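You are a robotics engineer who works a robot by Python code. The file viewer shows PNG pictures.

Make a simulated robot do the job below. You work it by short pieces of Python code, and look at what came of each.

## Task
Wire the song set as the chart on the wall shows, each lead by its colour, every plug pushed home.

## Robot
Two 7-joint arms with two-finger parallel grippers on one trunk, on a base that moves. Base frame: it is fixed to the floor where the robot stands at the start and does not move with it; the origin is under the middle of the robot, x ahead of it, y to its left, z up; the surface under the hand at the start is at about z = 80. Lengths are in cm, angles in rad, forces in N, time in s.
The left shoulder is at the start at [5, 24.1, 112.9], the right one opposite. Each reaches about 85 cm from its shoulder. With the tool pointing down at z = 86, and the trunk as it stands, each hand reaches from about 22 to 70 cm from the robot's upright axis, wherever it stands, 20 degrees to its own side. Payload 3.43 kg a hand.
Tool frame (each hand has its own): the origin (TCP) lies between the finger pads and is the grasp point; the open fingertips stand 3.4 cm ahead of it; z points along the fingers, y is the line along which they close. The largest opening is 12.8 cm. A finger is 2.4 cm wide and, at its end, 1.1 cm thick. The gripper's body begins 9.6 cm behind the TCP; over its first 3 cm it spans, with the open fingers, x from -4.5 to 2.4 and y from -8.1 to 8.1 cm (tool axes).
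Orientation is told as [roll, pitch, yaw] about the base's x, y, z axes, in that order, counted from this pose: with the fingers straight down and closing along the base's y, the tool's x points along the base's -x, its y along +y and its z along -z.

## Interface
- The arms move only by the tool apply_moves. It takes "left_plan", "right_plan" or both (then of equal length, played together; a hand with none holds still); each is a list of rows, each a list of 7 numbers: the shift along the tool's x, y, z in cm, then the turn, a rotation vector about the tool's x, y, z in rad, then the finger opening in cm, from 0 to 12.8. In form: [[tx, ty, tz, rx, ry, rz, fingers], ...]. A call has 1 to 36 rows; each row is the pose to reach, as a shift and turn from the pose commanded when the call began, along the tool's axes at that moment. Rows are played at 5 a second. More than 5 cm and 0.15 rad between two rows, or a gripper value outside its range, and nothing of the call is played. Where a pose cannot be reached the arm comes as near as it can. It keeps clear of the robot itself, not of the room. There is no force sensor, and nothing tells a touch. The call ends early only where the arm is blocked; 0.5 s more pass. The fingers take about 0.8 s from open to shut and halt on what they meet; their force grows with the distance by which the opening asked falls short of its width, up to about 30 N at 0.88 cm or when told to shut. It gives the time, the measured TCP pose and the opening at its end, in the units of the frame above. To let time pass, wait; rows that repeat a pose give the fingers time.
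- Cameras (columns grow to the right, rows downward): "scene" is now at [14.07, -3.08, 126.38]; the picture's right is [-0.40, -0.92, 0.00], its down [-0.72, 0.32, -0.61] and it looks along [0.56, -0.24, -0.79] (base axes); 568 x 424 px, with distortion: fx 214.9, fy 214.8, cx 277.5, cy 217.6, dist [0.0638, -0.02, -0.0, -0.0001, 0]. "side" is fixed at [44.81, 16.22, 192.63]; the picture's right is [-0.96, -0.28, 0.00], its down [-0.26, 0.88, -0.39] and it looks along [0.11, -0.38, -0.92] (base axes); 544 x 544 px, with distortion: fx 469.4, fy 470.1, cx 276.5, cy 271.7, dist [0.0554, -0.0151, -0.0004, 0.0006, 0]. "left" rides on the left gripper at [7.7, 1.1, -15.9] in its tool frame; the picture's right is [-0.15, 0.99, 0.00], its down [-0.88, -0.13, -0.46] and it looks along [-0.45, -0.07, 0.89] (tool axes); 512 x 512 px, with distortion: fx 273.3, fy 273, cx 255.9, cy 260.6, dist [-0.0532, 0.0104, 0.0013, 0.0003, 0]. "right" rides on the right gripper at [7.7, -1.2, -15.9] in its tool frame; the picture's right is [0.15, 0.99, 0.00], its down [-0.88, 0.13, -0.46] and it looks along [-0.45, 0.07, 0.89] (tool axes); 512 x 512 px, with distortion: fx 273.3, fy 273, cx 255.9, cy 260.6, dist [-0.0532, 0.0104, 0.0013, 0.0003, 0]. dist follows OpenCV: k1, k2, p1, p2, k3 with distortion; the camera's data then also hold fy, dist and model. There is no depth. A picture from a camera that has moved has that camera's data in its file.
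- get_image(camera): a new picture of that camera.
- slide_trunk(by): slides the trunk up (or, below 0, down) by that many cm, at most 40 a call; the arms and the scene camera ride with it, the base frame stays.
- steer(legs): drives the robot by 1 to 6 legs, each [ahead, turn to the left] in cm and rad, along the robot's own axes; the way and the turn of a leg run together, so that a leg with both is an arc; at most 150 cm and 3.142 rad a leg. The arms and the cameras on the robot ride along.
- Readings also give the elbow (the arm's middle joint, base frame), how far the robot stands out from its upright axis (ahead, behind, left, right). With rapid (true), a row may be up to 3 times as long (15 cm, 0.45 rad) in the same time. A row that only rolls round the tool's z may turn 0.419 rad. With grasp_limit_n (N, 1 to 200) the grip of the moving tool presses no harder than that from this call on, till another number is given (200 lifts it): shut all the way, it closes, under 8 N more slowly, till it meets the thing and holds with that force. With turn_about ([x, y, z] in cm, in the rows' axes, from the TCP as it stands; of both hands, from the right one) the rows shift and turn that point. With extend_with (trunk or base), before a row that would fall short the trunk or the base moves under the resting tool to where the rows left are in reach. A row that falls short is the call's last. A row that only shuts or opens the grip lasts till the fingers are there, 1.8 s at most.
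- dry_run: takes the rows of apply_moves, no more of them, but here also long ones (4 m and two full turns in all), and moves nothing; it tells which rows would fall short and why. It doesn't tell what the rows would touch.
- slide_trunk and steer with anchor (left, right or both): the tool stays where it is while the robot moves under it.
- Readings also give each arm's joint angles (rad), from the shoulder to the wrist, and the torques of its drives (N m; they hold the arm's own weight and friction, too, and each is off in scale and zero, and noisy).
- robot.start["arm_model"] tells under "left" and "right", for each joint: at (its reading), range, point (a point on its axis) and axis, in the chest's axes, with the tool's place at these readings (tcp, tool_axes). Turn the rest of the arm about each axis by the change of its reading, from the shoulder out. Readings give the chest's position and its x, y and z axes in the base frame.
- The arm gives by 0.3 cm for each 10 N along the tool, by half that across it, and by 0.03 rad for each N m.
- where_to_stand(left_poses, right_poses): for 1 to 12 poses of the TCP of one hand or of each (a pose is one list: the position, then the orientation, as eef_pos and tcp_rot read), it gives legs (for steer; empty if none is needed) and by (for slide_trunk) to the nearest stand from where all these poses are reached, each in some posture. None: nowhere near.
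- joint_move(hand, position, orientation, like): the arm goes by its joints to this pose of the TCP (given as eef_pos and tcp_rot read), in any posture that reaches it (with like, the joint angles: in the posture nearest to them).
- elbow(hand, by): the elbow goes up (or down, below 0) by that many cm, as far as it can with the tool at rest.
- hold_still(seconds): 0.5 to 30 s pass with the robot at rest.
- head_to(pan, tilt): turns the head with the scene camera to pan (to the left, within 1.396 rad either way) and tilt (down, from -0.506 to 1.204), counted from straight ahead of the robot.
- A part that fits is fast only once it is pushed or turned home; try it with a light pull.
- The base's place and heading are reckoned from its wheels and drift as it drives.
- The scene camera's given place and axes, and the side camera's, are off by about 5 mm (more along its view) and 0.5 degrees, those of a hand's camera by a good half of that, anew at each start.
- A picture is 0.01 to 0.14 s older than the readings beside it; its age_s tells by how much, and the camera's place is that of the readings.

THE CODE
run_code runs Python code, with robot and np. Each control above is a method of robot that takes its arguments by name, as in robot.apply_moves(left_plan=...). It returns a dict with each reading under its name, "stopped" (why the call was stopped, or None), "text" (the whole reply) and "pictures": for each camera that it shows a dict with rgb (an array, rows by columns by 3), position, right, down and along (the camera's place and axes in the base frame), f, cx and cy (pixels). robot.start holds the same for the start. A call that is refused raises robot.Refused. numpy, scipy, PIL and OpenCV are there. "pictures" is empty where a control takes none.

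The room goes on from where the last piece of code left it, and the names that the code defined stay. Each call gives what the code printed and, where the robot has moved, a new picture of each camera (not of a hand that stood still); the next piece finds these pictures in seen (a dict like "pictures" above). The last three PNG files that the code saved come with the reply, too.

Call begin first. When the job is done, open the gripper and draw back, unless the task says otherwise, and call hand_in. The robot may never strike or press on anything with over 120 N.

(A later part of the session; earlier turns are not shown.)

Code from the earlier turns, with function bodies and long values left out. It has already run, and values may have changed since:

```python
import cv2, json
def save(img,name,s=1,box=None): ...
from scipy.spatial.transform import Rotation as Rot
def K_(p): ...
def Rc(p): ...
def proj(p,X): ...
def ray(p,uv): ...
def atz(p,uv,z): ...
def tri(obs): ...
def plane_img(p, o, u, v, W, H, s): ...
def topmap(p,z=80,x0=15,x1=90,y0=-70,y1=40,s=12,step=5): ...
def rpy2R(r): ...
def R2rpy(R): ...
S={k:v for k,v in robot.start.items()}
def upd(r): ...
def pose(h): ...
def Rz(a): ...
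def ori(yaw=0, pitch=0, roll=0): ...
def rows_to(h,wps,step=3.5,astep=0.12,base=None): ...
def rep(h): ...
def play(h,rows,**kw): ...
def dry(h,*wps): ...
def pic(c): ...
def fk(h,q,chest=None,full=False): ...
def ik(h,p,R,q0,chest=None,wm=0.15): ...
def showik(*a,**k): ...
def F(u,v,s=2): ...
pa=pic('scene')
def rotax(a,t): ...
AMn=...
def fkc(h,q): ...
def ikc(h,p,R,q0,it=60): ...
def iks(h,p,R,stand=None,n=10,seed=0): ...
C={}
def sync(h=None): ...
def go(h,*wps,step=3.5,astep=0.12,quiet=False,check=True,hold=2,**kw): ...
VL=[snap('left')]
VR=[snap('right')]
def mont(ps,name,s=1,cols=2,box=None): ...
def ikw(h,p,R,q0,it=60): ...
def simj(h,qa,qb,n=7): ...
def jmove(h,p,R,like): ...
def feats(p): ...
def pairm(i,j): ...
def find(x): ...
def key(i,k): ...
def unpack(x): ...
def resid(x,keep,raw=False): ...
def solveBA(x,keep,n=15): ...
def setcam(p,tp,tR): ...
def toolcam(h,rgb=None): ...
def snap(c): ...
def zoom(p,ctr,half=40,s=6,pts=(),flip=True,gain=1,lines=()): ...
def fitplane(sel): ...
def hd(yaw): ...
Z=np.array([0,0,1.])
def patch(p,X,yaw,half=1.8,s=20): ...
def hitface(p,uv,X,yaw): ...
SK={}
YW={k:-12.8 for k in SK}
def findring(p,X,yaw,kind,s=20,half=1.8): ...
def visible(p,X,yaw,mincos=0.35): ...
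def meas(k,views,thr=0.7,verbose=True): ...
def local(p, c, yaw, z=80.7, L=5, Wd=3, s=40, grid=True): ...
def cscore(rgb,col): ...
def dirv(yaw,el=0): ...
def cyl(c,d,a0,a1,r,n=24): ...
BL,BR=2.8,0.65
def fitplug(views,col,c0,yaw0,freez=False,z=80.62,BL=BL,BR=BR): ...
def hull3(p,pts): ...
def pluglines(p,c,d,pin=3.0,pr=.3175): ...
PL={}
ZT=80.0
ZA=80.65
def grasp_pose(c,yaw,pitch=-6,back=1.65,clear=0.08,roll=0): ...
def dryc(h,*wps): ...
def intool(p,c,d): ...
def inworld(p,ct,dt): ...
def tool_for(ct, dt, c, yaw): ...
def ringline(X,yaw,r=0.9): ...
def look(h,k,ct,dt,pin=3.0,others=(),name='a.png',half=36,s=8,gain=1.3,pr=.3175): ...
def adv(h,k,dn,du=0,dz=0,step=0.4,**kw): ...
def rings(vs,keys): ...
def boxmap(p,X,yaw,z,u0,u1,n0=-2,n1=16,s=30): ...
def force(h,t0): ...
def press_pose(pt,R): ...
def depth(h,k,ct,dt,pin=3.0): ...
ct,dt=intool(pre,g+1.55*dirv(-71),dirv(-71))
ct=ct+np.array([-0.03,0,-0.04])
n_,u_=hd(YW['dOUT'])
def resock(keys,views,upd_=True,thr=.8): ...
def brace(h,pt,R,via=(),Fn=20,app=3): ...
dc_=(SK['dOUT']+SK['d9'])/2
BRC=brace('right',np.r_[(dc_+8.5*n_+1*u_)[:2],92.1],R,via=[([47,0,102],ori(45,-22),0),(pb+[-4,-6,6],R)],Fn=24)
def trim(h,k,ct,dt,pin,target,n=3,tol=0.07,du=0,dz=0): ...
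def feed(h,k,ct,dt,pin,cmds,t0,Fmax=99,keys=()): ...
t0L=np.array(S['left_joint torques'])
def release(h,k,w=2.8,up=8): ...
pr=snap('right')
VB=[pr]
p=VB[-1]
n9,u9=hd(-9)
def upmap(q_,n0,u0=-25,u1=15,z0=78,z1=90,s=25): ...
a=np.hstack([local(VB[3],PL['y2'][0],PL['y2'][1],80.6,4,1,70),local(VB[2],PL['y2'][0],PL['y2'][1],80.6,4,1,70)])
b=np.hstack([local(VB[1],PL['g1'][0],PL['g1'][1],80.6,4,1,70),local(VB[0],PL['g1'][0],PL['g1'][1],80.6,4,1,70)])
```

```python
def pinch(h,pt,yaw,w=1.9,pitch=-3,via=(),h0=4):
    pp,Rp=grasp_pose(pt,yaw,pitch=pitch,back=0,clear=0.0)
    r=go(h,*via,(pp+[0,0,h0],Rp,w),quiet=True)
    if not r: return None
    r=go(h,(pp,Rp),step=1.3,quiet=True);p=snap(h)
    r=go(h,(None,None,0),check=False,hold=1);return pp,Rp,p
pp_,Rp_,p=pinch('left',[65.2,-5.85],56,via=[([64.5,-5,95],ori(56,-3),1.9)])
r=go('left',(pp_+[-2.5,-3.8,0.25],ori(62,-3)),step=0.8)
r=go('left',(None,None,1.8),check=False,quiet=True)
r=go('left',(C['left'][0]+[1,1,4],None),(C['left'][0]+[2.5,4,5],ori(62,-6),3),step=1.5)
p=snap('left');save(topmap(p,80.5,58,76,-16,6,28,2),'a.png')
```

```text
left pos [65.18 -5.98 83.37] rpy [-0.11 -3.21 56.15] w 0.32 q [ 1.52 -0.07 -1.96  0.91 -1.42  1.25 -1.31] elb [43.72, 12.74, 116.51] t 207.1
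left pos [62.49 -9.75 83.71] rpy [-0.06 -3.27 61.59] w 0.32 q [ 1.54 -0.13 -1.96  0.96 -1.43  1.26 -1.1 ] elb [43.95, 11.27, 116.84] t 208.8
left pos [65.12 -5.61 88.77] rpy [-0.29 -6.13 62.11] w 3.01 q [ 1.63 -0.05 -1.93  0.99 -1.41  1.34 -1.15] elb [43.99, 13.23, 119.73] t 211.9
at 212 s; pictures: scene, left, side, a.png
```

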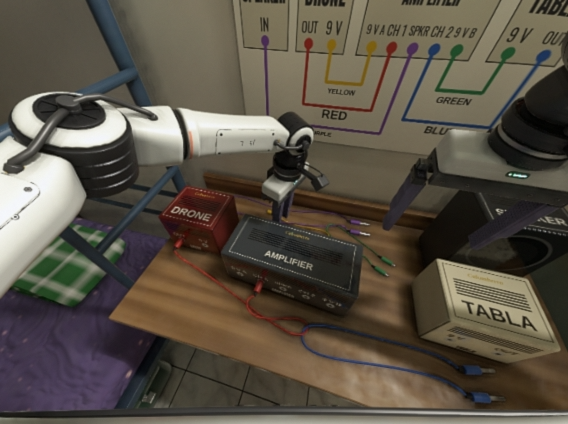

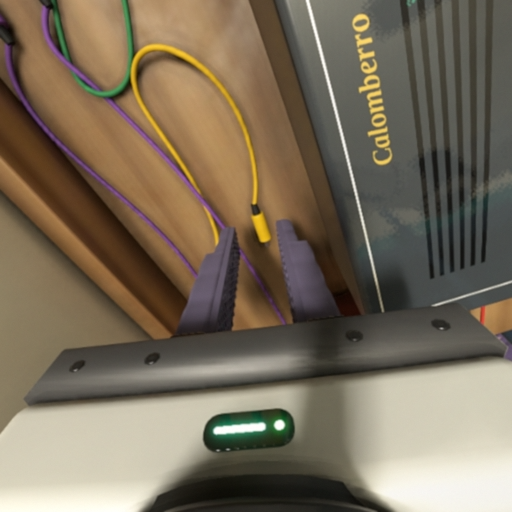

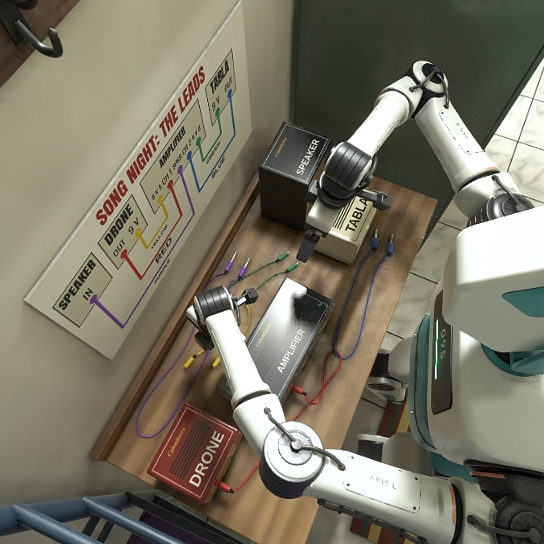

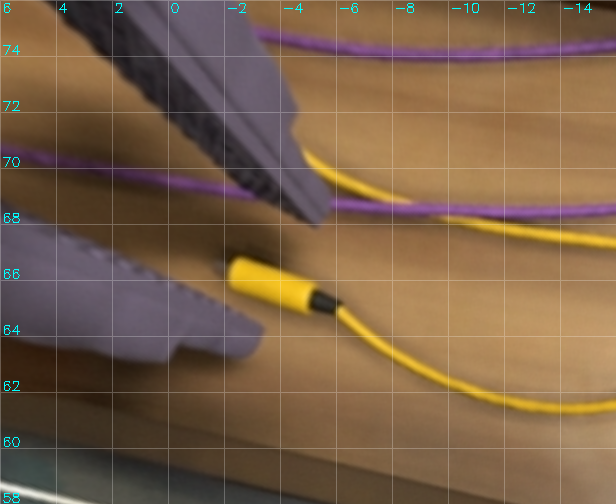

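```python
SPEC={'red':(3.0,.3175,.65),'blue':(3.0,.3175,.65),'purple':(3.0,.3175,.65),'yellow':(.95,.275,.58),'green':(.95,.275,.58)}
def setcol(col):
    global PIN,PR,BR,ZA
    PIN,PR,BR=SPEC[col];ZA=ZT+BR
def pre_pick(h,col,c0,yaw0,pitch=-6,w=2.6,via=(),up=3.0,dyaw=0):
    setcol(col);p_,R_=grasp_pose(c0,yaw0+dyaw,pitch)
    r=go(h,*via,(p_+[0,0,up],R_,w),quiet=True)
    if not r: return None
    p=snap(h);f=fitplug([p],col,c0,yaw0,z=ZA+.08,BR=BR);print('fit',f);return f,p
def pick(h,col,f,pitch=-6,w=None,back=1.7,dyaw=0,lift=3,clear=0.03):
    setcol(col);g=np.r_[f[0][:2],ZA]-back*dirv(f[1]);p_,R_=grasp_pose(g,f[1]+dyaw,pitch,back=0,clear=clear)
    r=go(h,(p_+[0,0,2],R_,w),(p_,R_),step=1.0,quiet=True)
    if not r: return None
    pre=snap(h);go(h,(None,None,0),check=False,hold=1,quiet=True);pg=snap(h)
    go(h,(p_+[0,0,lift],R_),step=1.5,check=False);p=snap(h)
    tp=(pre['tcp'][0]+pg['tcp'][0])/2;tR=Rot.from_matrix([pre['tcp'][1],pg['tcp'][1]]).mean().as_matrix()
    d=dirv(f[1]+dyaw);ct=tR.T@(g+back*d-tp);dt=tR.T@d;print('in hand',ct,dt,'tcp z',tp[2]-p_[2]);ct[1]=0;dt[1]=0
    save(np.hstack([zoom(q_,proj(q_,inworld(q_,ct,dt)[0])[0],42,5,lines=pluglines(q_,*inworld(q_,ct,dt),PIN,PR)) for q_ in(pre,p)]),'a.png')
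    return ct,dt
f,p=pre_pick('left','yellow',[66.3,-2.3],71,w=2.3)
ct,dt=pick('left','yellow',f)
```

```text
fit (array([66.2954, -2.4112, 80.66  ]), np.float64(70.71150217177376), np.float64(0.056), 1)
left pos [65.6  -4.14 86.66] rpy [-0.34 -5.96 70.87] w 1.05 q [ 1.57 -0.05 -1.96  0.93 -1.43  1.31 -1.05] elb [43.93, 13.3, 118.81] t 216.1
in hand [-1.5347  0.0691  3.1495] [-0.9946 -0.0019  0.1039] tcp z 0.016573840942584184
at 216 s; pictures: scene, left, side, a.png
```

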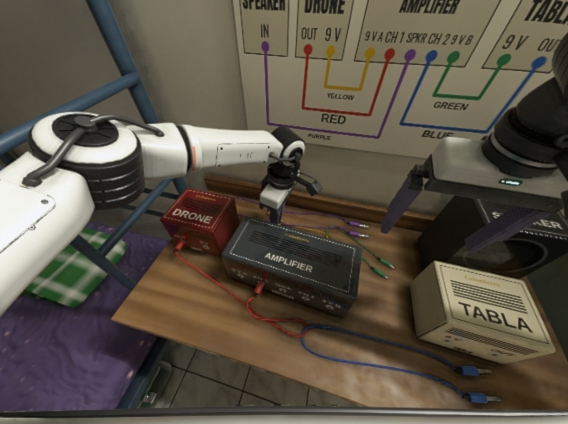

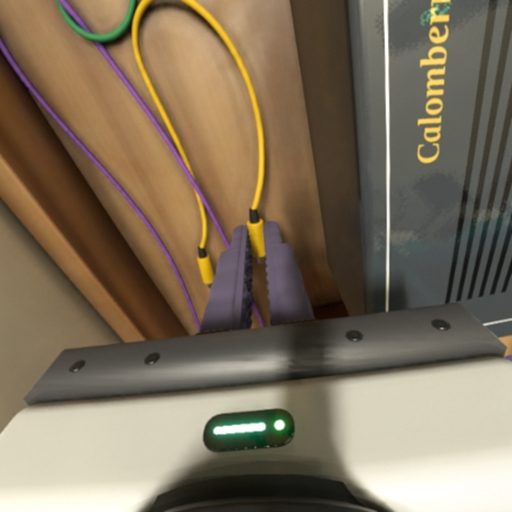

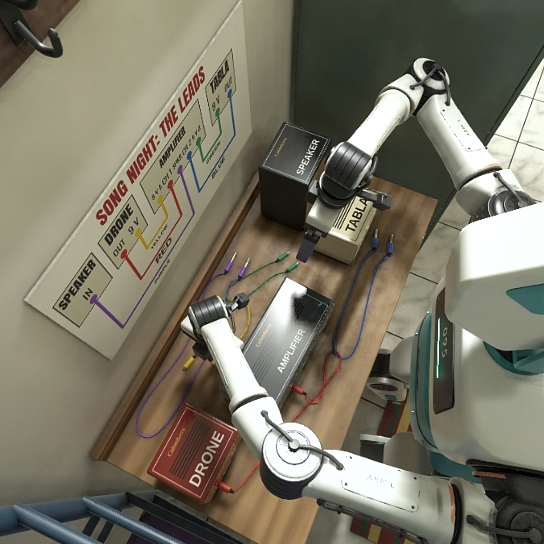

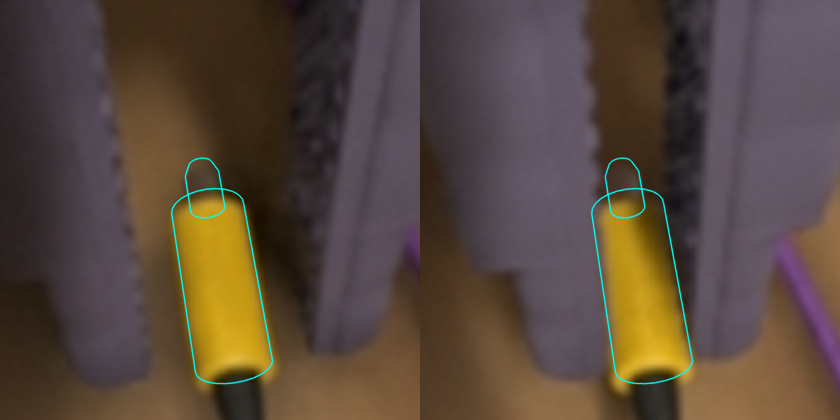

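```python
SPEC['yellow']=SPEC['green']=(.95,.275,.55)
def pick(h,col,f,pitch=-6,w=None,back=1.9,dyaw=0,lift=3,clear=0.03):
    setcol(col);g=np.r_[f[0][:2],ZA]-back*dirv(f[1]);p_,R_=grasp_pose(g,f[1]+dyaw,pitch,back=0,clear=clear)
    r=go(h,(p_+[0,0,1.6],R_,w),step=1.0,quiet=True)
    if not r: return None
    e=snap(h)['tcp'][0]-(p_+[0,0,1.6]);e[2]=0
    go(h,(p_-0.7*e,R_),step=.8,quiet=True,check=False)
    pre=snap(h);go(h,(None,None,0),check=False,hold=1,quiet=True);pg=snap(h)
    go(h,(p_+[0,0,lift],R_),step=1.5,check=False);p=snap(h)
    tp=(pre['tcp'][0]+pg['tcp'][0])/2;tR=Rot.from_matrix([pre['tcp'][1],pg['tcp'][1]]).mean().as_matrix()
    d=dirv(f[1]+dyaw);ct=tR.T@(g+back*d-tp);dt=tR.T@d;print('in hand',ct,dt,'tcp z',tp[2]-p_[2]);ct[1]=0;dt[1]=0
    save(np.hstack([zoom(q_,proj(q_,inworld(q_,ct,dt)[0])[0],42,5,lines=pluglines(q_,*inworld(q_,ct,dt),PIN,PR)) for q_ in(pre,p)]),'a.png')
    return ct,dt
r=go('left',(C['left'][0]-2.95*Z,None),step=1,quiet=True)
r=go('left',(None,None,2.3),check=False,quiet=True)
f,p=pre_pick('left','yellow',f[0],f[1],w=2.3,up=2.5)
ct,dt=pick('left','yellow',f,back=1.95)
```

```text
fit (array([66.3759, -2.5476, 80.63  ]), np.float64(67.1652059287964), np.float64(0.087), 1)
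left pos [65.48 -4.49 86.68] rpy [-0.17 -6.3  67.21] w 1.01 q [ 1.57 -0.05 -1.95  0.94 -1.44  1.31 -1.1 ] elb [43.93, 13.39, 118.58] t 223.5
in hand [-1.8707 -0.1168  3.8659] [-0.9945  0.0003  0.1045] tcp z 0.6626253942939542
at 224 s; pictures: scene, left, side, a.png
```

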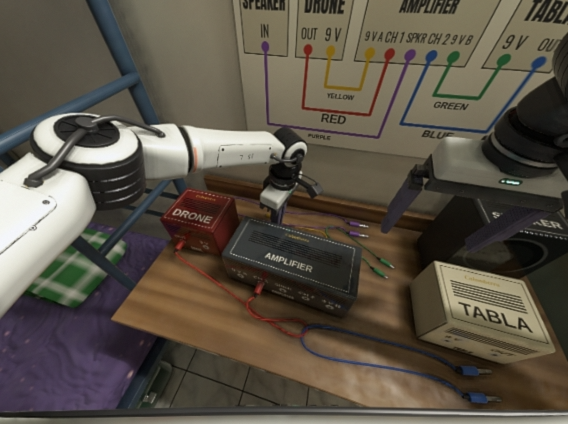

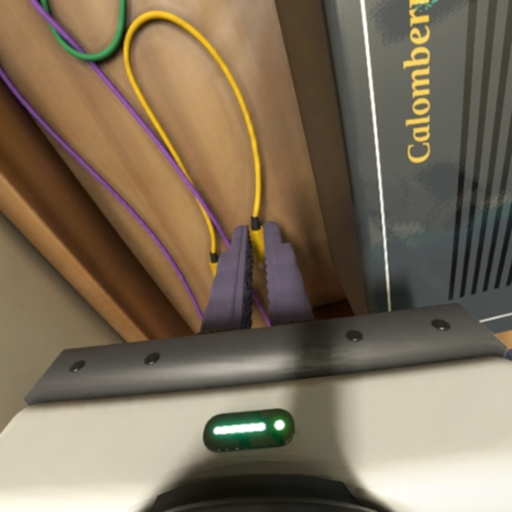

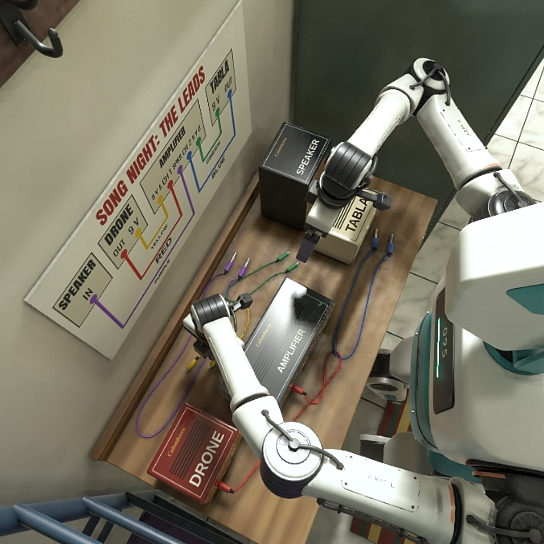

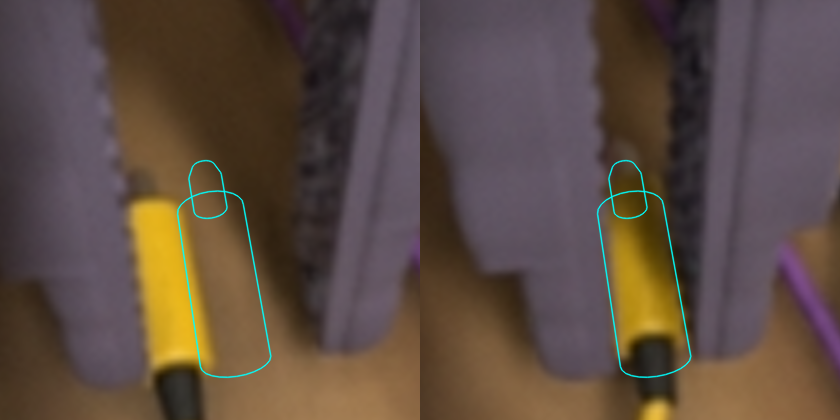

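```python
ct=np.array([-1.68,0,3.17])
def atu(p,uv,u0):
    d=ray(p,uv);return p['position']+d*(u0-p['position']@u9)/(d@u9)
for uv in[(0,41),(200,58),(330,66),(330,36)]: print(np.round(atu(pa,uv,44.5),1))
def simpath(h,wps,n=4):
    q=np.array(S[h+'_joint angles']);cp=np.array(S['chest position']);CA=np.array(S['chest axes']).T;m=AMn[h]
    pp,Rp=C[h]
    for p_,R_ in wps:
        rv=Rot.from_matrix(Rp.T@R_).as_rotvec()
        for t in np.linspace(0,1,n+1)[1:]:
            q,e,mg,pts=ikc(h,CA.T@(pp+(np.array(p_)-pp)*t-cp),CA.T@Rp@Rot.from_rotvec(rv*t).as_matrix(),q,12)
        pp,Rp=np.array(p_,float),R_;print(np.round(pp),'e %.1f'%e,np.round(q,2),'elb',np.round(CA@pts[3]+cp))
W=[([65,-8,100],ori(50,-10)),([65,-8,113],ori(25,-25)),([65,-6,125],ori(0,-40)),([64,5,126],ori(-10,-40)),([52,9,126],ori(-10,-25)),([43,16,127],ori(-20,-12))]
simpath('left',W);print(dryc('left',*W))
```

```text
[  9.   43.6 134.3]
[ 26.7  40.8 134.2]
[ 48.2  37.4 134.5]
[ 47.5  37.5 138.3]
[ 65.  -8. 100.] e 0.0 [ 1.76 -0.09 -1.76  1.   -1.48  1.55 -1.31] elb [ 43.  12. 125.]
[ 65.  -8. 113.] e 0.0 [ 2.03 -0.02 -1.72  1.22 -1.53  1.57 -1.61] elb [ 41.  14. 133.]
[ 65.  -6. 125.] e 0.0 [ 2.2   0.21 -1.61  1.47 -1.61  1.44 -1.97] elb [ 37.  21. 138.]
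[ 64.   5. 126.] e 0.0 [ 2.14  0.59 -1.53  1.66 -1.57  1.4  -2.31] elb [ 33.  31. 134.]
[ 52.   9. 126.] e 0.0 [ 2.21  0.74 -1.41  1.82 -1.28  1.72 -2.27] elb [ 30.  35. 134.]
[ 43.  16. 127.] e 0.0 [ 2.22  0.92 -1.29  1.84 -1.03  2.   -2.48] elb [ 26.  38. 132.]
every row is in reach
at 224 s; pictures: scene, side
```

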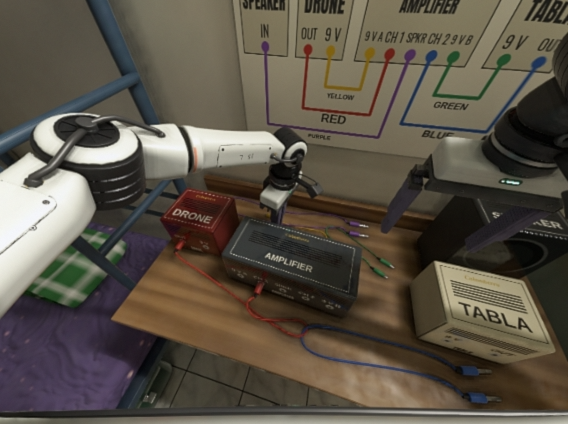

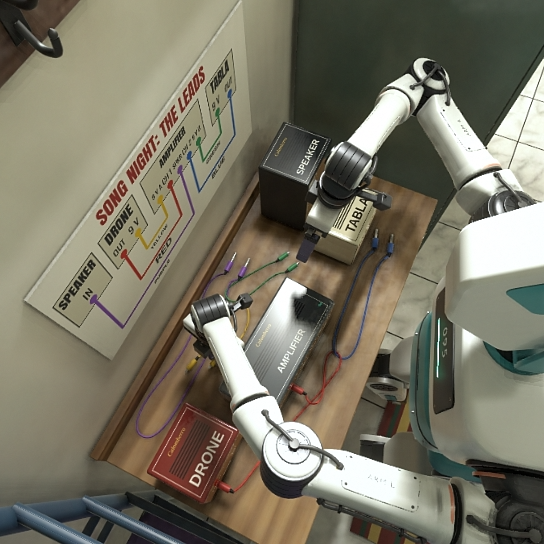

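```python
r=upd(robot.head_to(pan=-0.1,tilt=0.6))
r=go('left',([65,-8,100],ori(50,-10)),([65,-9,113],ori(25,-25)),step=2.5)
s1=snap('scene');r1=snap('right')
r=go('left',([65,-9,124],ori(5,-35)),step=1.5)
s2=snap('scene');r2=snap('right')
save(np.hstack([zoom(q_,proj(q_,[66,-9,92])[0],90,3,flip=False,gain=1.3) for q_ in(s1,s2)]),'a.png')
```

```text
left pos [ 65.09  -9.14 112.98] rpy [  0.17 -25.04  25.21] w 1.03 q [ 2.07 -0.07 -1.77  1.18 -1.46  1.54 -1.61] elb [40.59, 12.38, 133.58] t 227.5
left pos [ 64.79  -9.03 123.9 ] rpy [ -0.34 -35.12   5.16] w 1.03 q [ 2.22  0.07 -1.65  1.31 -1.51  1.48 -1.92] elb [37.66, 16.27, 138.18] t 229.7
at 230 s; pictures: scene, left, side, a.png
```

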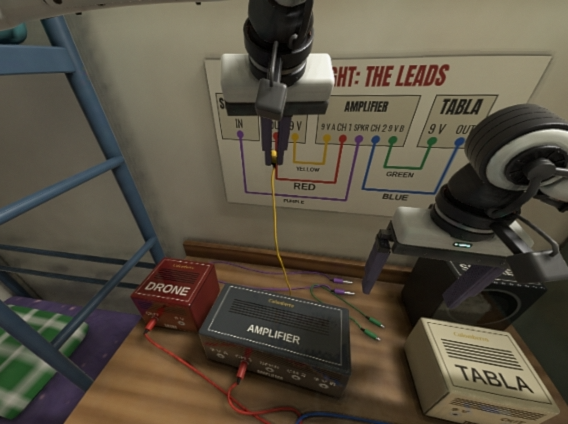

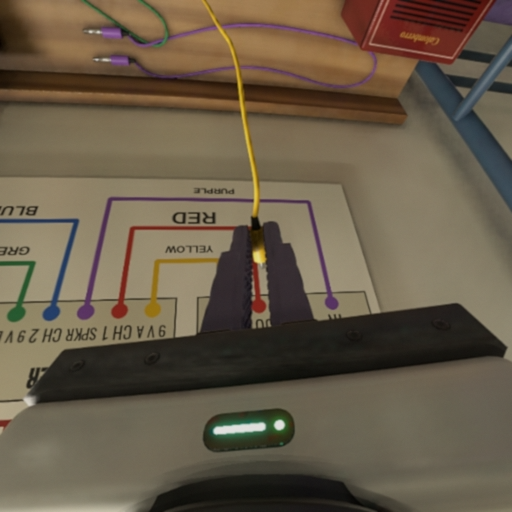

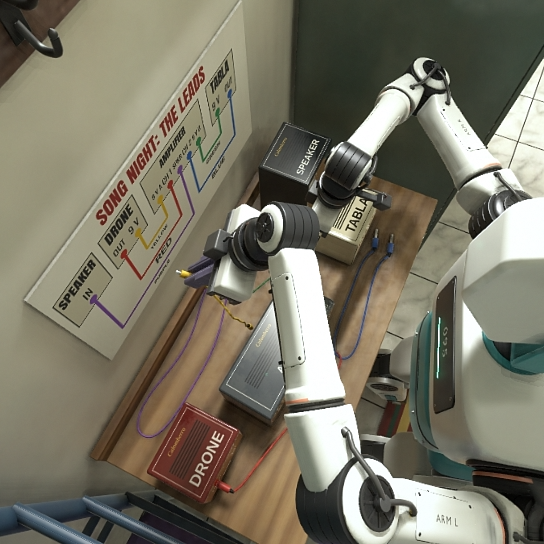

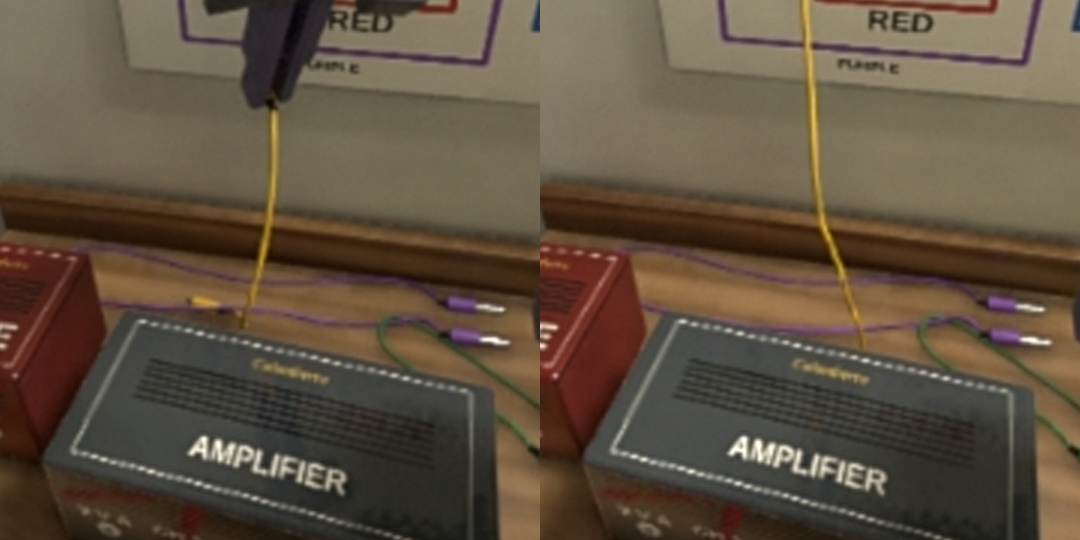

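```python
r=go('left',([64,-9,130],ori(0,-38)),step=1.5)
r=upd(robot.hold_still(seconds=3))
s1=snap('scene');r1=snap('right');sd=snap('side')
save(np.hstack([zoom(q_,proj(q_,[65,-9,90])[0],70,3,flip=False,gain=1.3) for q_ in(s1,sd,r1)]),'a.png')
W=[([63,-8,139],ori(0,-45)),([50,-8,139],ori(-10,-35)),([39,-8,138],ori(-30,-30)),([37,-6,126],ori(-30,-20)),([38,3,110],ori(-20,-8))]
simpath('left',W);print(dryc('left',*W))
```

```text
left pos [ 63.94  -8.99 129.92] rpy [  0.06 -38.1    0.  ] w 1.03 q [ 2.29  0.09 -1.58  1.26 -1.49  1.52 -2.06] elb [35.94, 16.67, 139.9] t 233.6
[ 63.  -8. 139.] e 0.0 [ 2.41  0.07 -1.52  1.13 -1.51  1.57 -2.16] elb [ 33.  16. 143.]
[ 50.  -8. 139.] e 0.0 [ 2.48  0.21 -1.35  1.39 -1.25  1.74 -2.11] elb [ 31.  20. 144.]
[ 39.  -8. 138.] e 0.0 [ 2.47  0.34 -1.14  1.63 -1.02  1.77 -2.18] elb [ 30.  24. 143.]
[ 37.  -6. 126.] e 0.0 [ 2.29  0.42 -1.18  1.98 -0.99  1.68 -2.01] elb [ 33.  27. 139.]
[ 38.   3. 110.] e 0.0 [ 2.    0.69 -1.41  2.33 -1.16  1.6  -1.92] elb [ 33.  34. 130.]
left hand would fall short: row 6, 7, 8, 9, 10, 11 (row 6: the arm would meet the robot's body; short by 3.0 cm and 0.087 rad; another posture of the arm reaches the last pose; with extend_with the robot looks for a place from which the rows are in reach)
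at 237 s; pictures: scene, left, side, a.png
```

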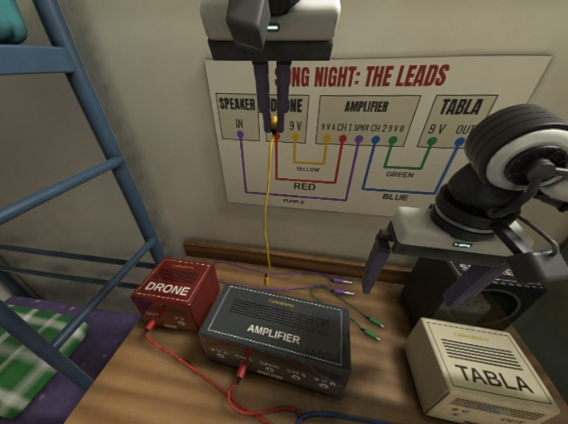

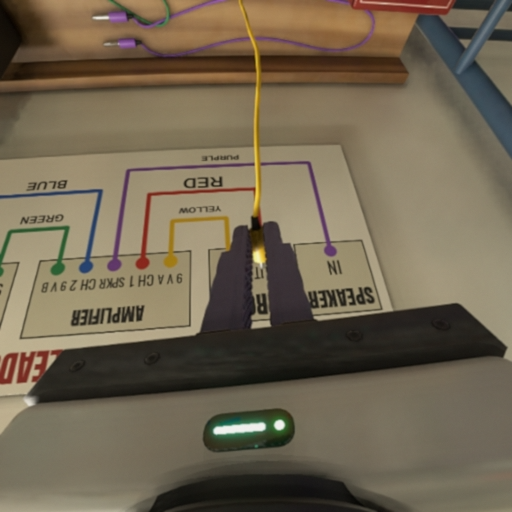

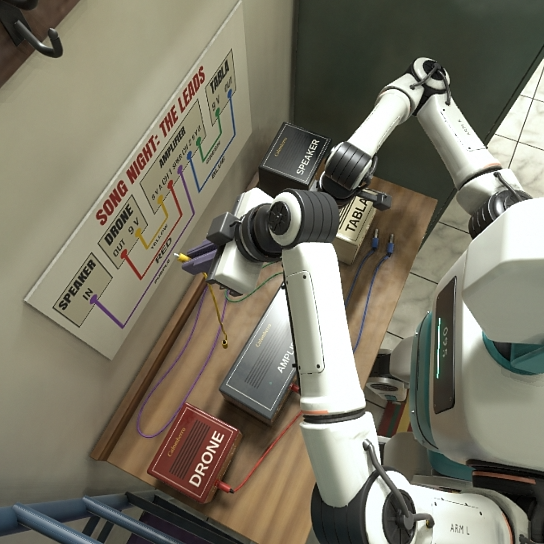

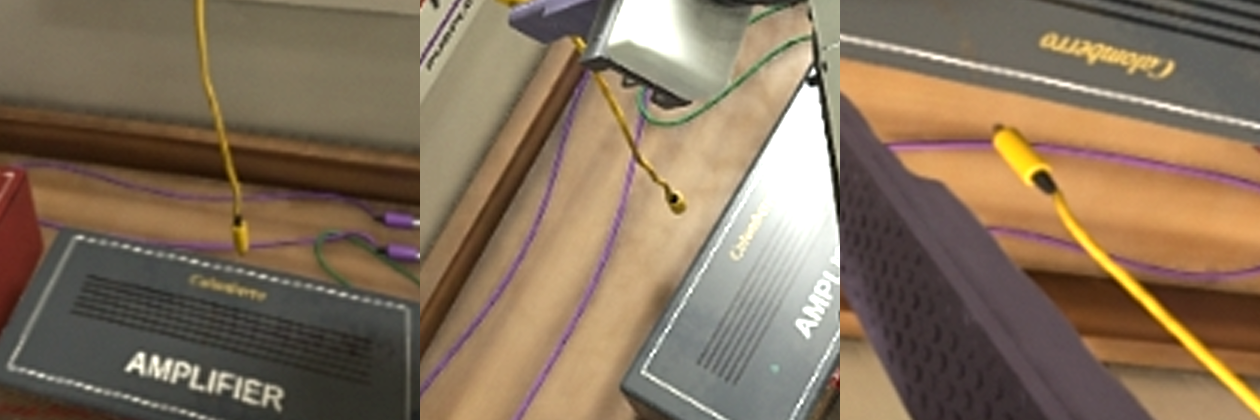

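```python
r=go('left',([63,-9,139],ori(0,-45)),([56,-11,139],ori(-5,-40)),step=1.0)
r=upd(robot.hold_still(seconds=3))
s1=snap('scene');r1=snap('right');sd=snap('side')
def ycent(q_,X,half=40):
    u,v=proj(q_,X)[0].astype(int);sc=cscore(q_['rgb'],'yellow');m=np.zeros_like(sc);m[max(0,v-half):v+half,max(0,u-half):u+half]=1
    b=cv2.GaussianBlur(sc*m,(0,0),2.0);j,i=np.unravel_index(b.argmax(),b.shape);return (i,j)
X=[55,-11,96];print(tri([(q_,ycent(q_,X,25 if q_ is not r1 else 60)) for q_ in(s1,r1)]))
save(np.hstack([zoom(q_,proj(q_,X)[0],70,3,flip=False,gain=1.3) for q_ in(s1,sd,r1)]),'a.png')
```

```text
left pos [ 55.89 -10.98 138.97] rpy [  0.17 -39.94  -5.16] w 1.03 q [ 2.47  0.07 -1.45  1.22 -1.36  1.65 -2.12] elb [31.72, 15.72, 144.01] t 243.8
code26:7: RuntimeWarning: overflow encountered in exp
  return (1/(1+np.exp((dh-w)/(w*.15)))/(1+np.exp(-(S_-s0)/.05))).astype(np.float32)
(array([ 55.5935, -11.2643,  99.4169]), [array([0. , 0.9]), array([0.2, 1.9])])
at 247 s; pictures: scene, left, side, a.png
```

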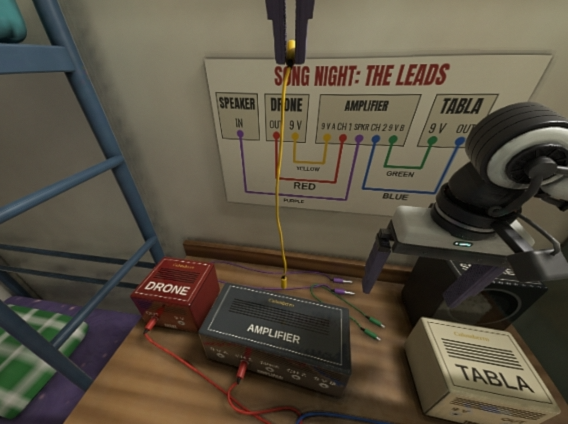

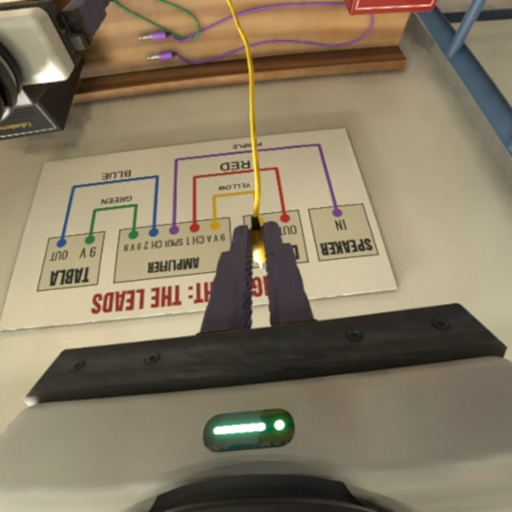

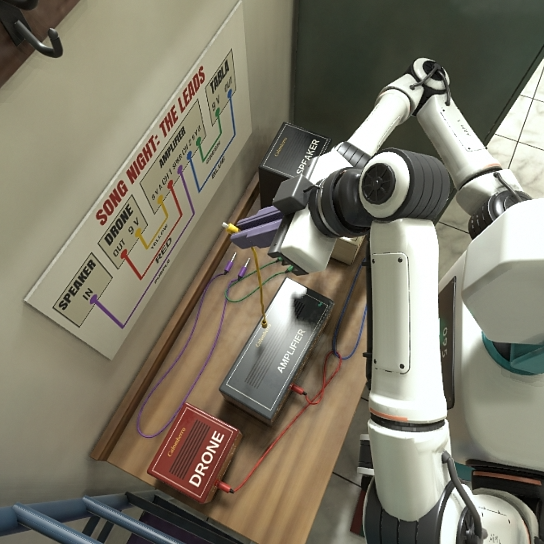

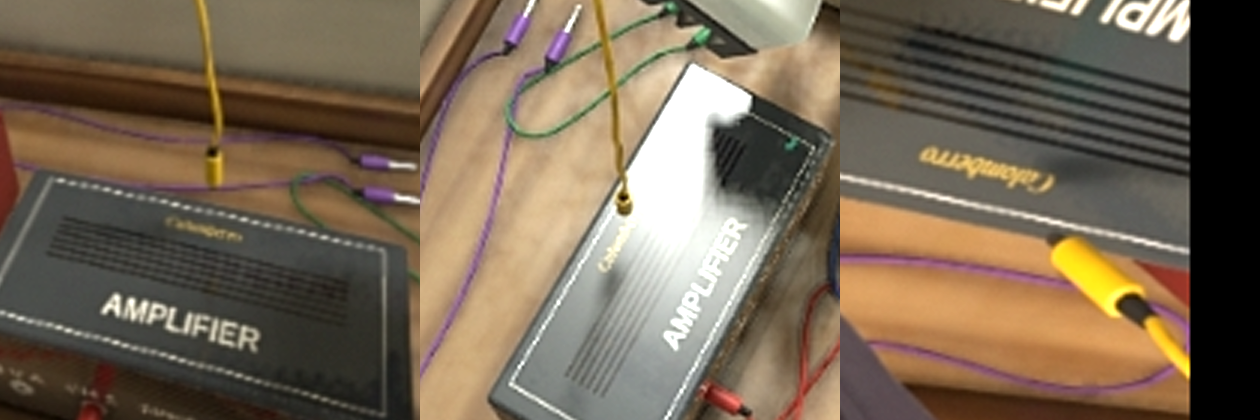

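```python
W=[([52.3,-11,134],ori(-5,-35)),([53,-7,129.5],ori(-5,-30)),([54,-3,122],ori(-8,-22)),([54,2,111],ori(-10,-12))]
simpath('left',W)
r=go('left',*W[:2],step=0.8);r=go('left',*W[2:],step=1.5)
```

```text
[ 52. -11. 134.] e 0.0 [ 2.43  0.14 -1.43  1.44 -1.31  1.66 -1.96] elb [ 32.  18. 143.]
[ 53.  -7. 130.] e 0.0 [ 2.34  0.26 -1.46  1.57 -1.3   1.64 -1.96] elb [ 34.  22. 141.]
[ 54.  -3. 122.] e 0.0 [ 2.19  0.39 -1.51  1.7  -1.3   1.6  -2.04] elb [ 35.  26. 137.]
[ 54.   2. 111.] e 0.0 [ 1.99  0.53 -1.6   1.82 -1.35  1.55 -2.13] elb [ 36.  30. 131.]
left pos [ 52.89  -6.79 129.57] rpy [  0.11 -30.02  -5.1 ] w 1.03 q [ 2.36  0.26 -1.48  1.58 -1.28  1.63 -1.97] elb [33.19, 21.97, 141.4] t 252.9
left pos [ 53.95   2.08 110.93] rpy [  0.29 -12.32 -10.03] w 1.03 q [ 2.04  0.52 -1.65  1.83 -1.32  1.51 -2.13] elb [36.11, 29.81, 131.81] t 256.4
at 256 s; pictures: scene, left, side
```

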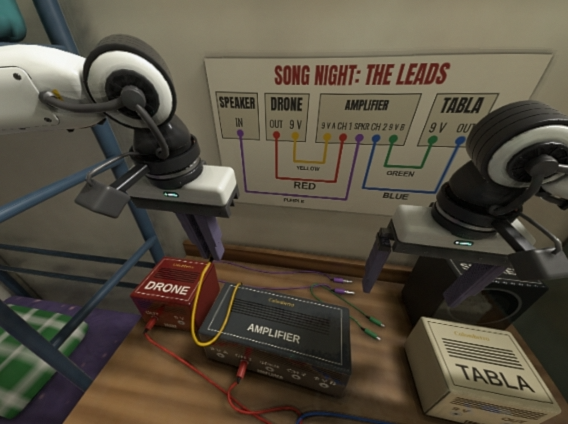

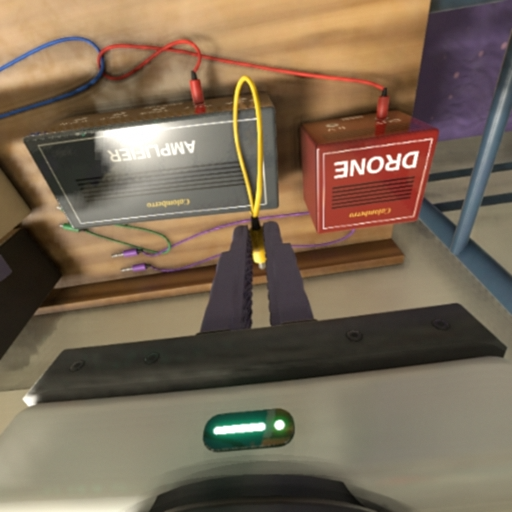

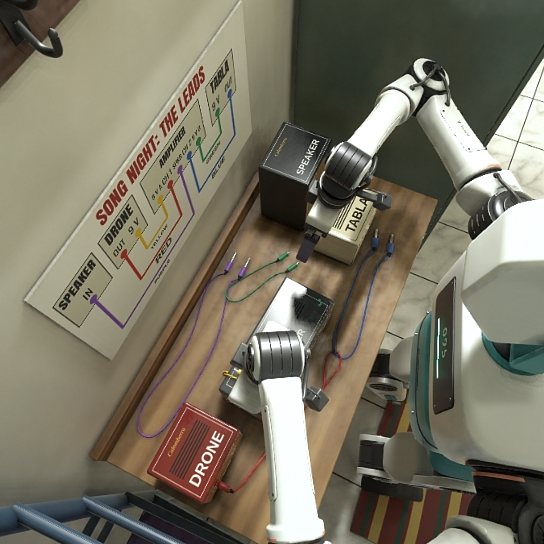

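```python
s1=snap('scene');r1=snap('right');sd=snap('side');l1=snap('left')
X=[58,0,92]
save(np.hstack([zoom(q_,proj(q_,X)[0],50,5,flip=False,gain=1.3) for q_ in(s1,sd,r1)]),'a.png')
```

```text
at 259 s; pictures: a.png
```

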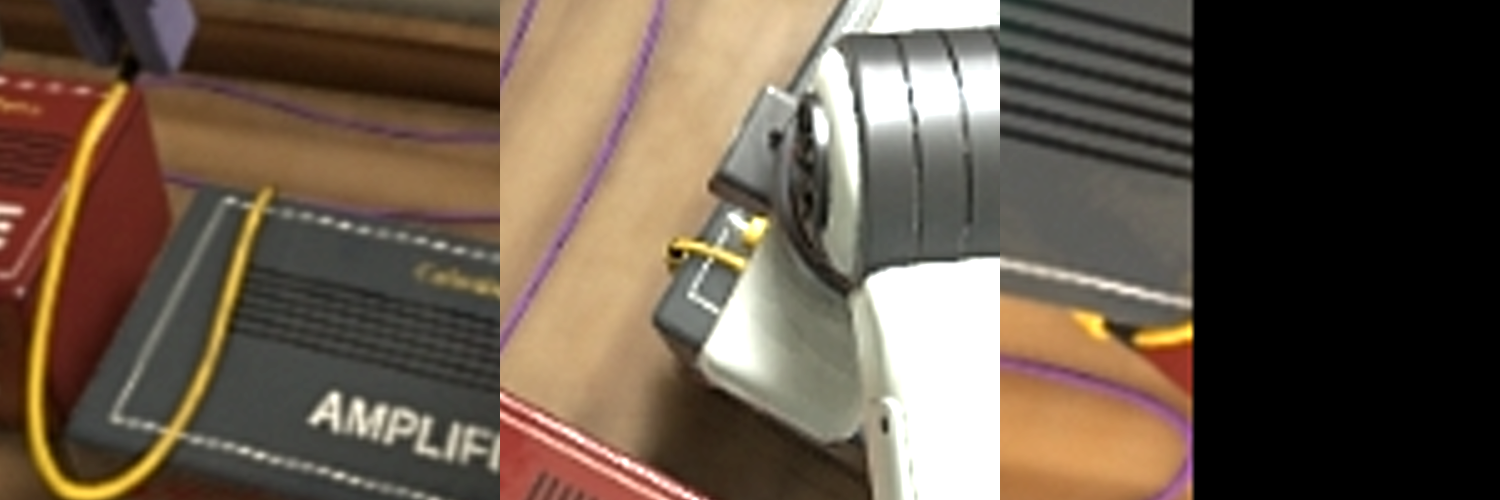

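```python
setcol('yellow');n_,u_=hd(YW['d9'])
pi_,Ri_=tool_for(ct,dt,SK['d9']-(PIN+1.5)*n_,YW['d9'])
r=go('left',([51,8,101],ori(-10,-8)),([48.5,14,94],Ri_),(pi_+[0,0,3]-0.5*n_,Ri_),(pi_,Ri_),step=1.5)
r=upd(robot.head_to(pan=0,tilt=0.85))
r=go('right',([46,-14,104],ori(30,-18),7),([43,-3,99],ori(52,-25)))
vs=look('left','d9',ct,dt,PIN,others=['right'],pr=PR,half=30,s=9)
```

```text
left pos [51.05 14.64 86.83] rpy [ -0.06  -6.19 -10.2 ] w 1.03 q [ 1.63  0.87 -1.95  1.97 -1.76  1.18 -2.28] elb [31.47, 38.14, 119.65] t 265.0
right pos [43.05 -2.73 99.01] rpy [ -0.29 -25.15  52.14] w 7.01 q [ 1.54  0.29 -1.52  2.23 -1.97  1.45 -1.98] elb [49.07, -37.98, 118.82] t 268.6
tip-socket n,u,z [-1.44 -0.05 -0.15] axis u,z deg [-0.2  0.2]
at 269 s; pictures: scene, right, left, side, a.png
```

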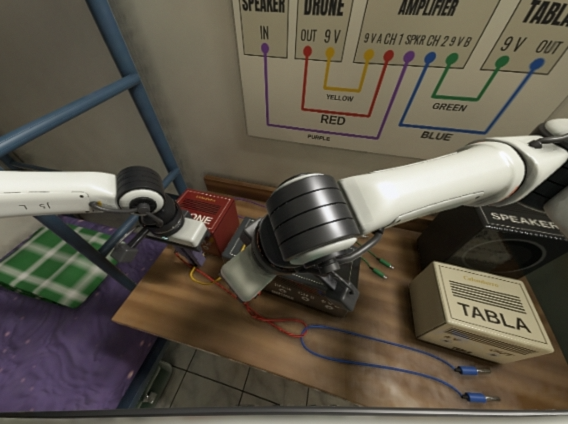

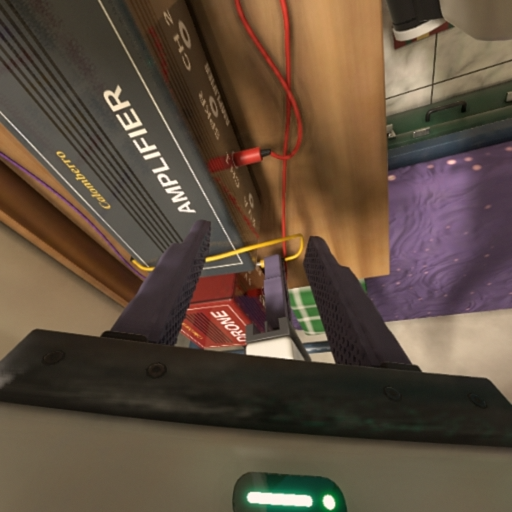

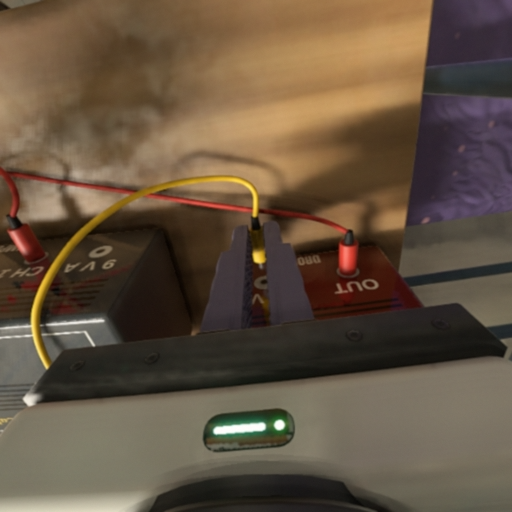

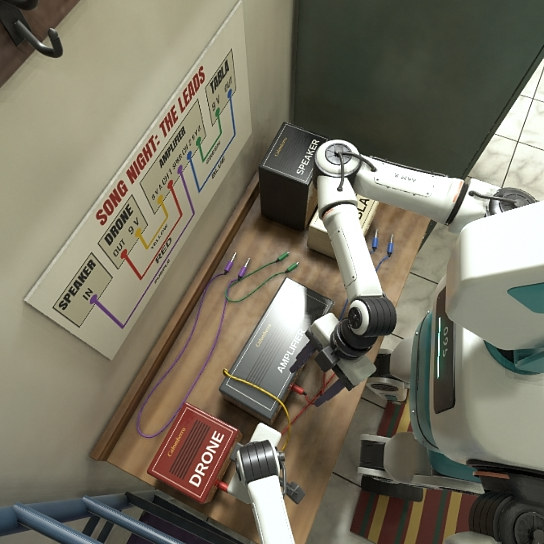

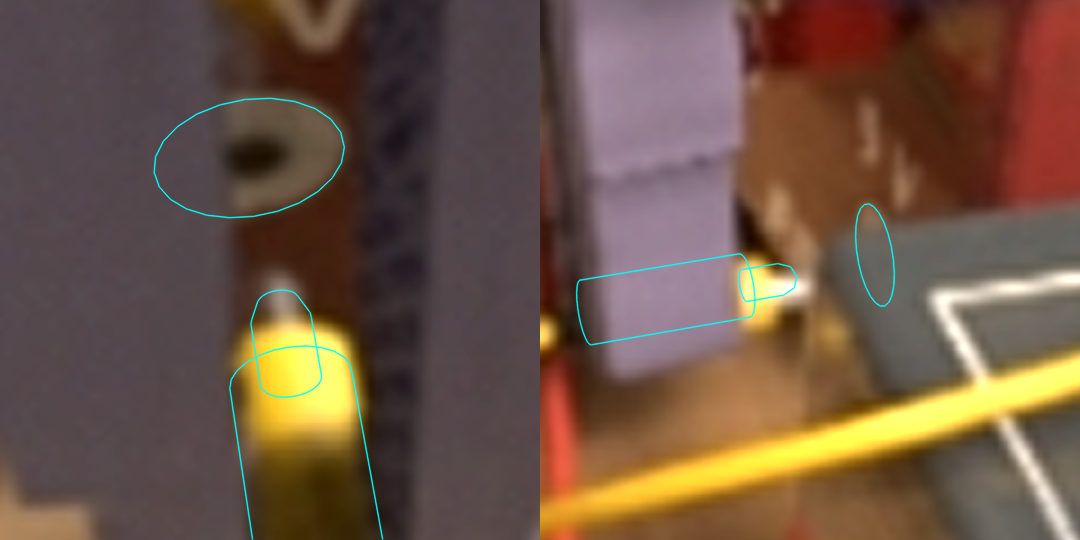

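```python
ct=np.array([-1.92,0.0,3.22])
R=ori(-5,-10,38);pt_=np.r_[(dc_+9*n_-0.5*u_)[:2],92.0];pb=press_pose(pt_,R)
BRC=brace('right',pt_,R,via=[([46,-5,104],ori(45,-22),0),(pb+[-4,-7,8],R)],Fn=24)
trim('left','d9',ct,dt,PIN,-0.25);t0L=np.array(S['left_joint torques'])
vs=look('left','d9',ct,dt,PIN,others=['right'],pr=PR,half=30,s=9)
```

```text
right pos [64.37 13.24 98.33] rpy [37.64 -9.97 -4.98] w 0.0 q [ 1.35 -0.03 -1.32  1.13 -1.85  1.02 -1.89] elb [47.93, -28.4, 113.25] t 271.9
brace cmd dz -1.6 at [ 0.11 -0.16 -0.05] F [  2.7   8.2 -23.1]
trim [-0.22 -0.02 -0.01] -0.25
tip-socket n,u,z [-0.22 -0.02 -0.01] axis u,z deg [-0.1  0.3]
at 280 s; pictures: scene, right, left, side, a.png
```

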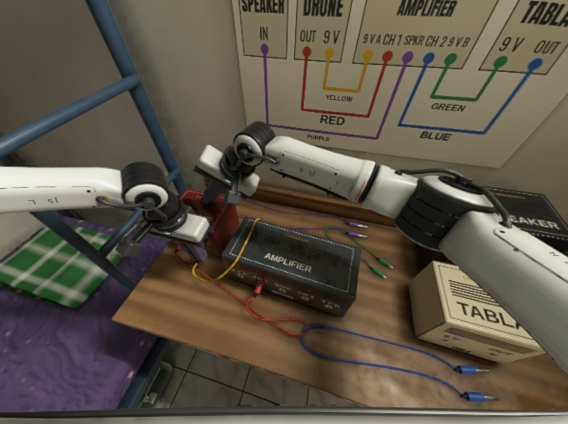

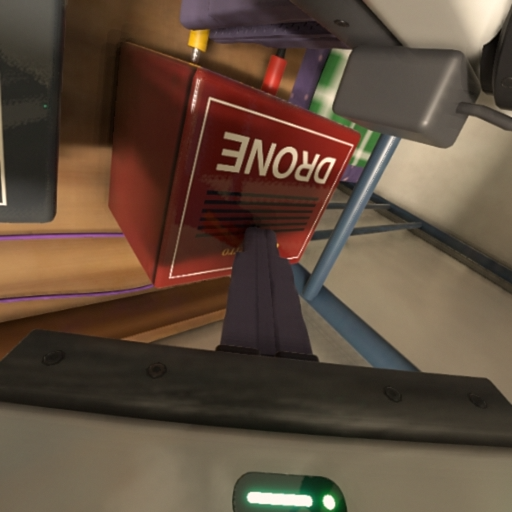

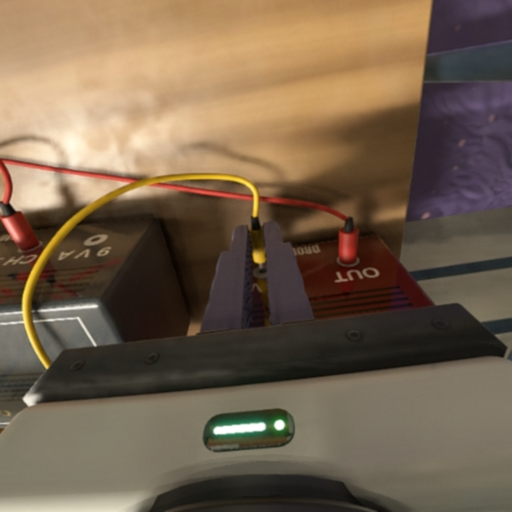

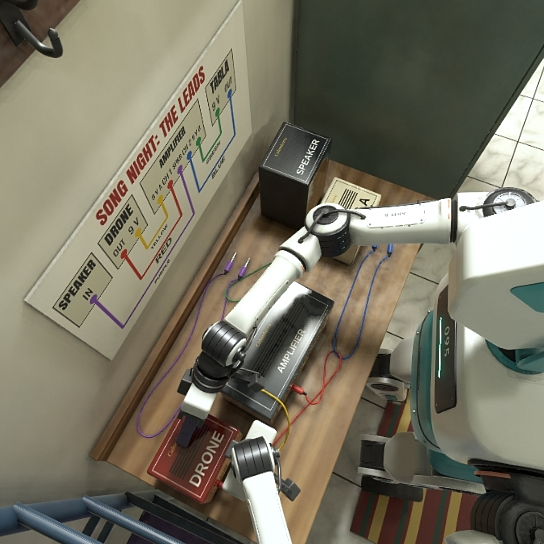

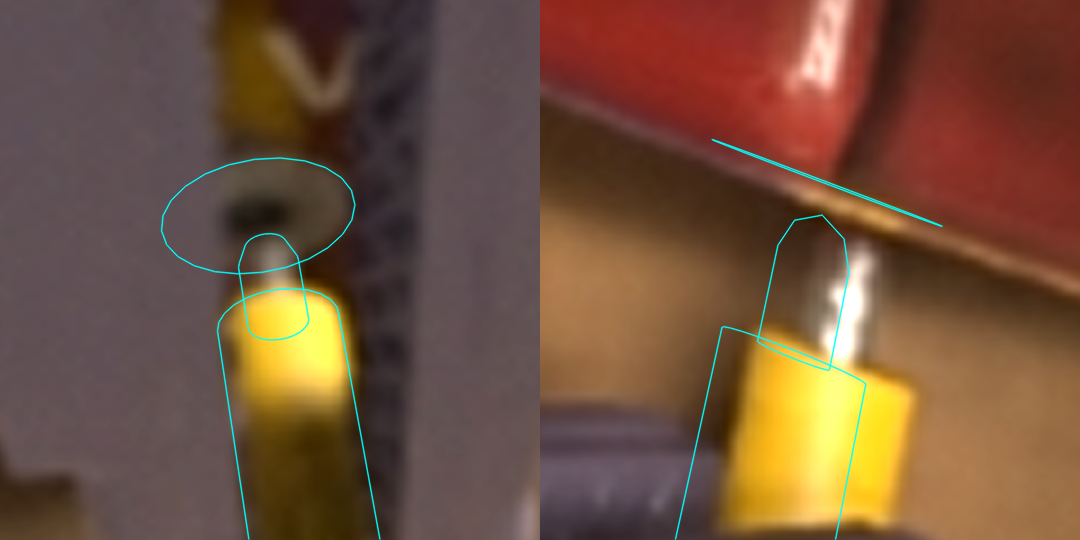

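```python
q_=vs[1];c,d=inworld(vs[0],ct,dt)
dc0=np.r_[dc_[:2],0]
box=[dc0+a*u_+b*n_+Z*92.05 for a,b in[(7.4,0),(-7.4,0),(-7.4,13),(7.4,13),(7.4,0)]]
L=pluglines(q_,c,d,PIN,PR)+[hull3(q_,cyl(SK['dOUT'],n_,-2.8,0,.65)),np.array(box),np.array([dc0-7.4*u_+Z*92.05,dc0-7.4*u_+Z*80])]
save(zoom(q_,(215,85),100,5,lines=L),'a.png')
```

```text
at 280 s; pictures: a.png
```

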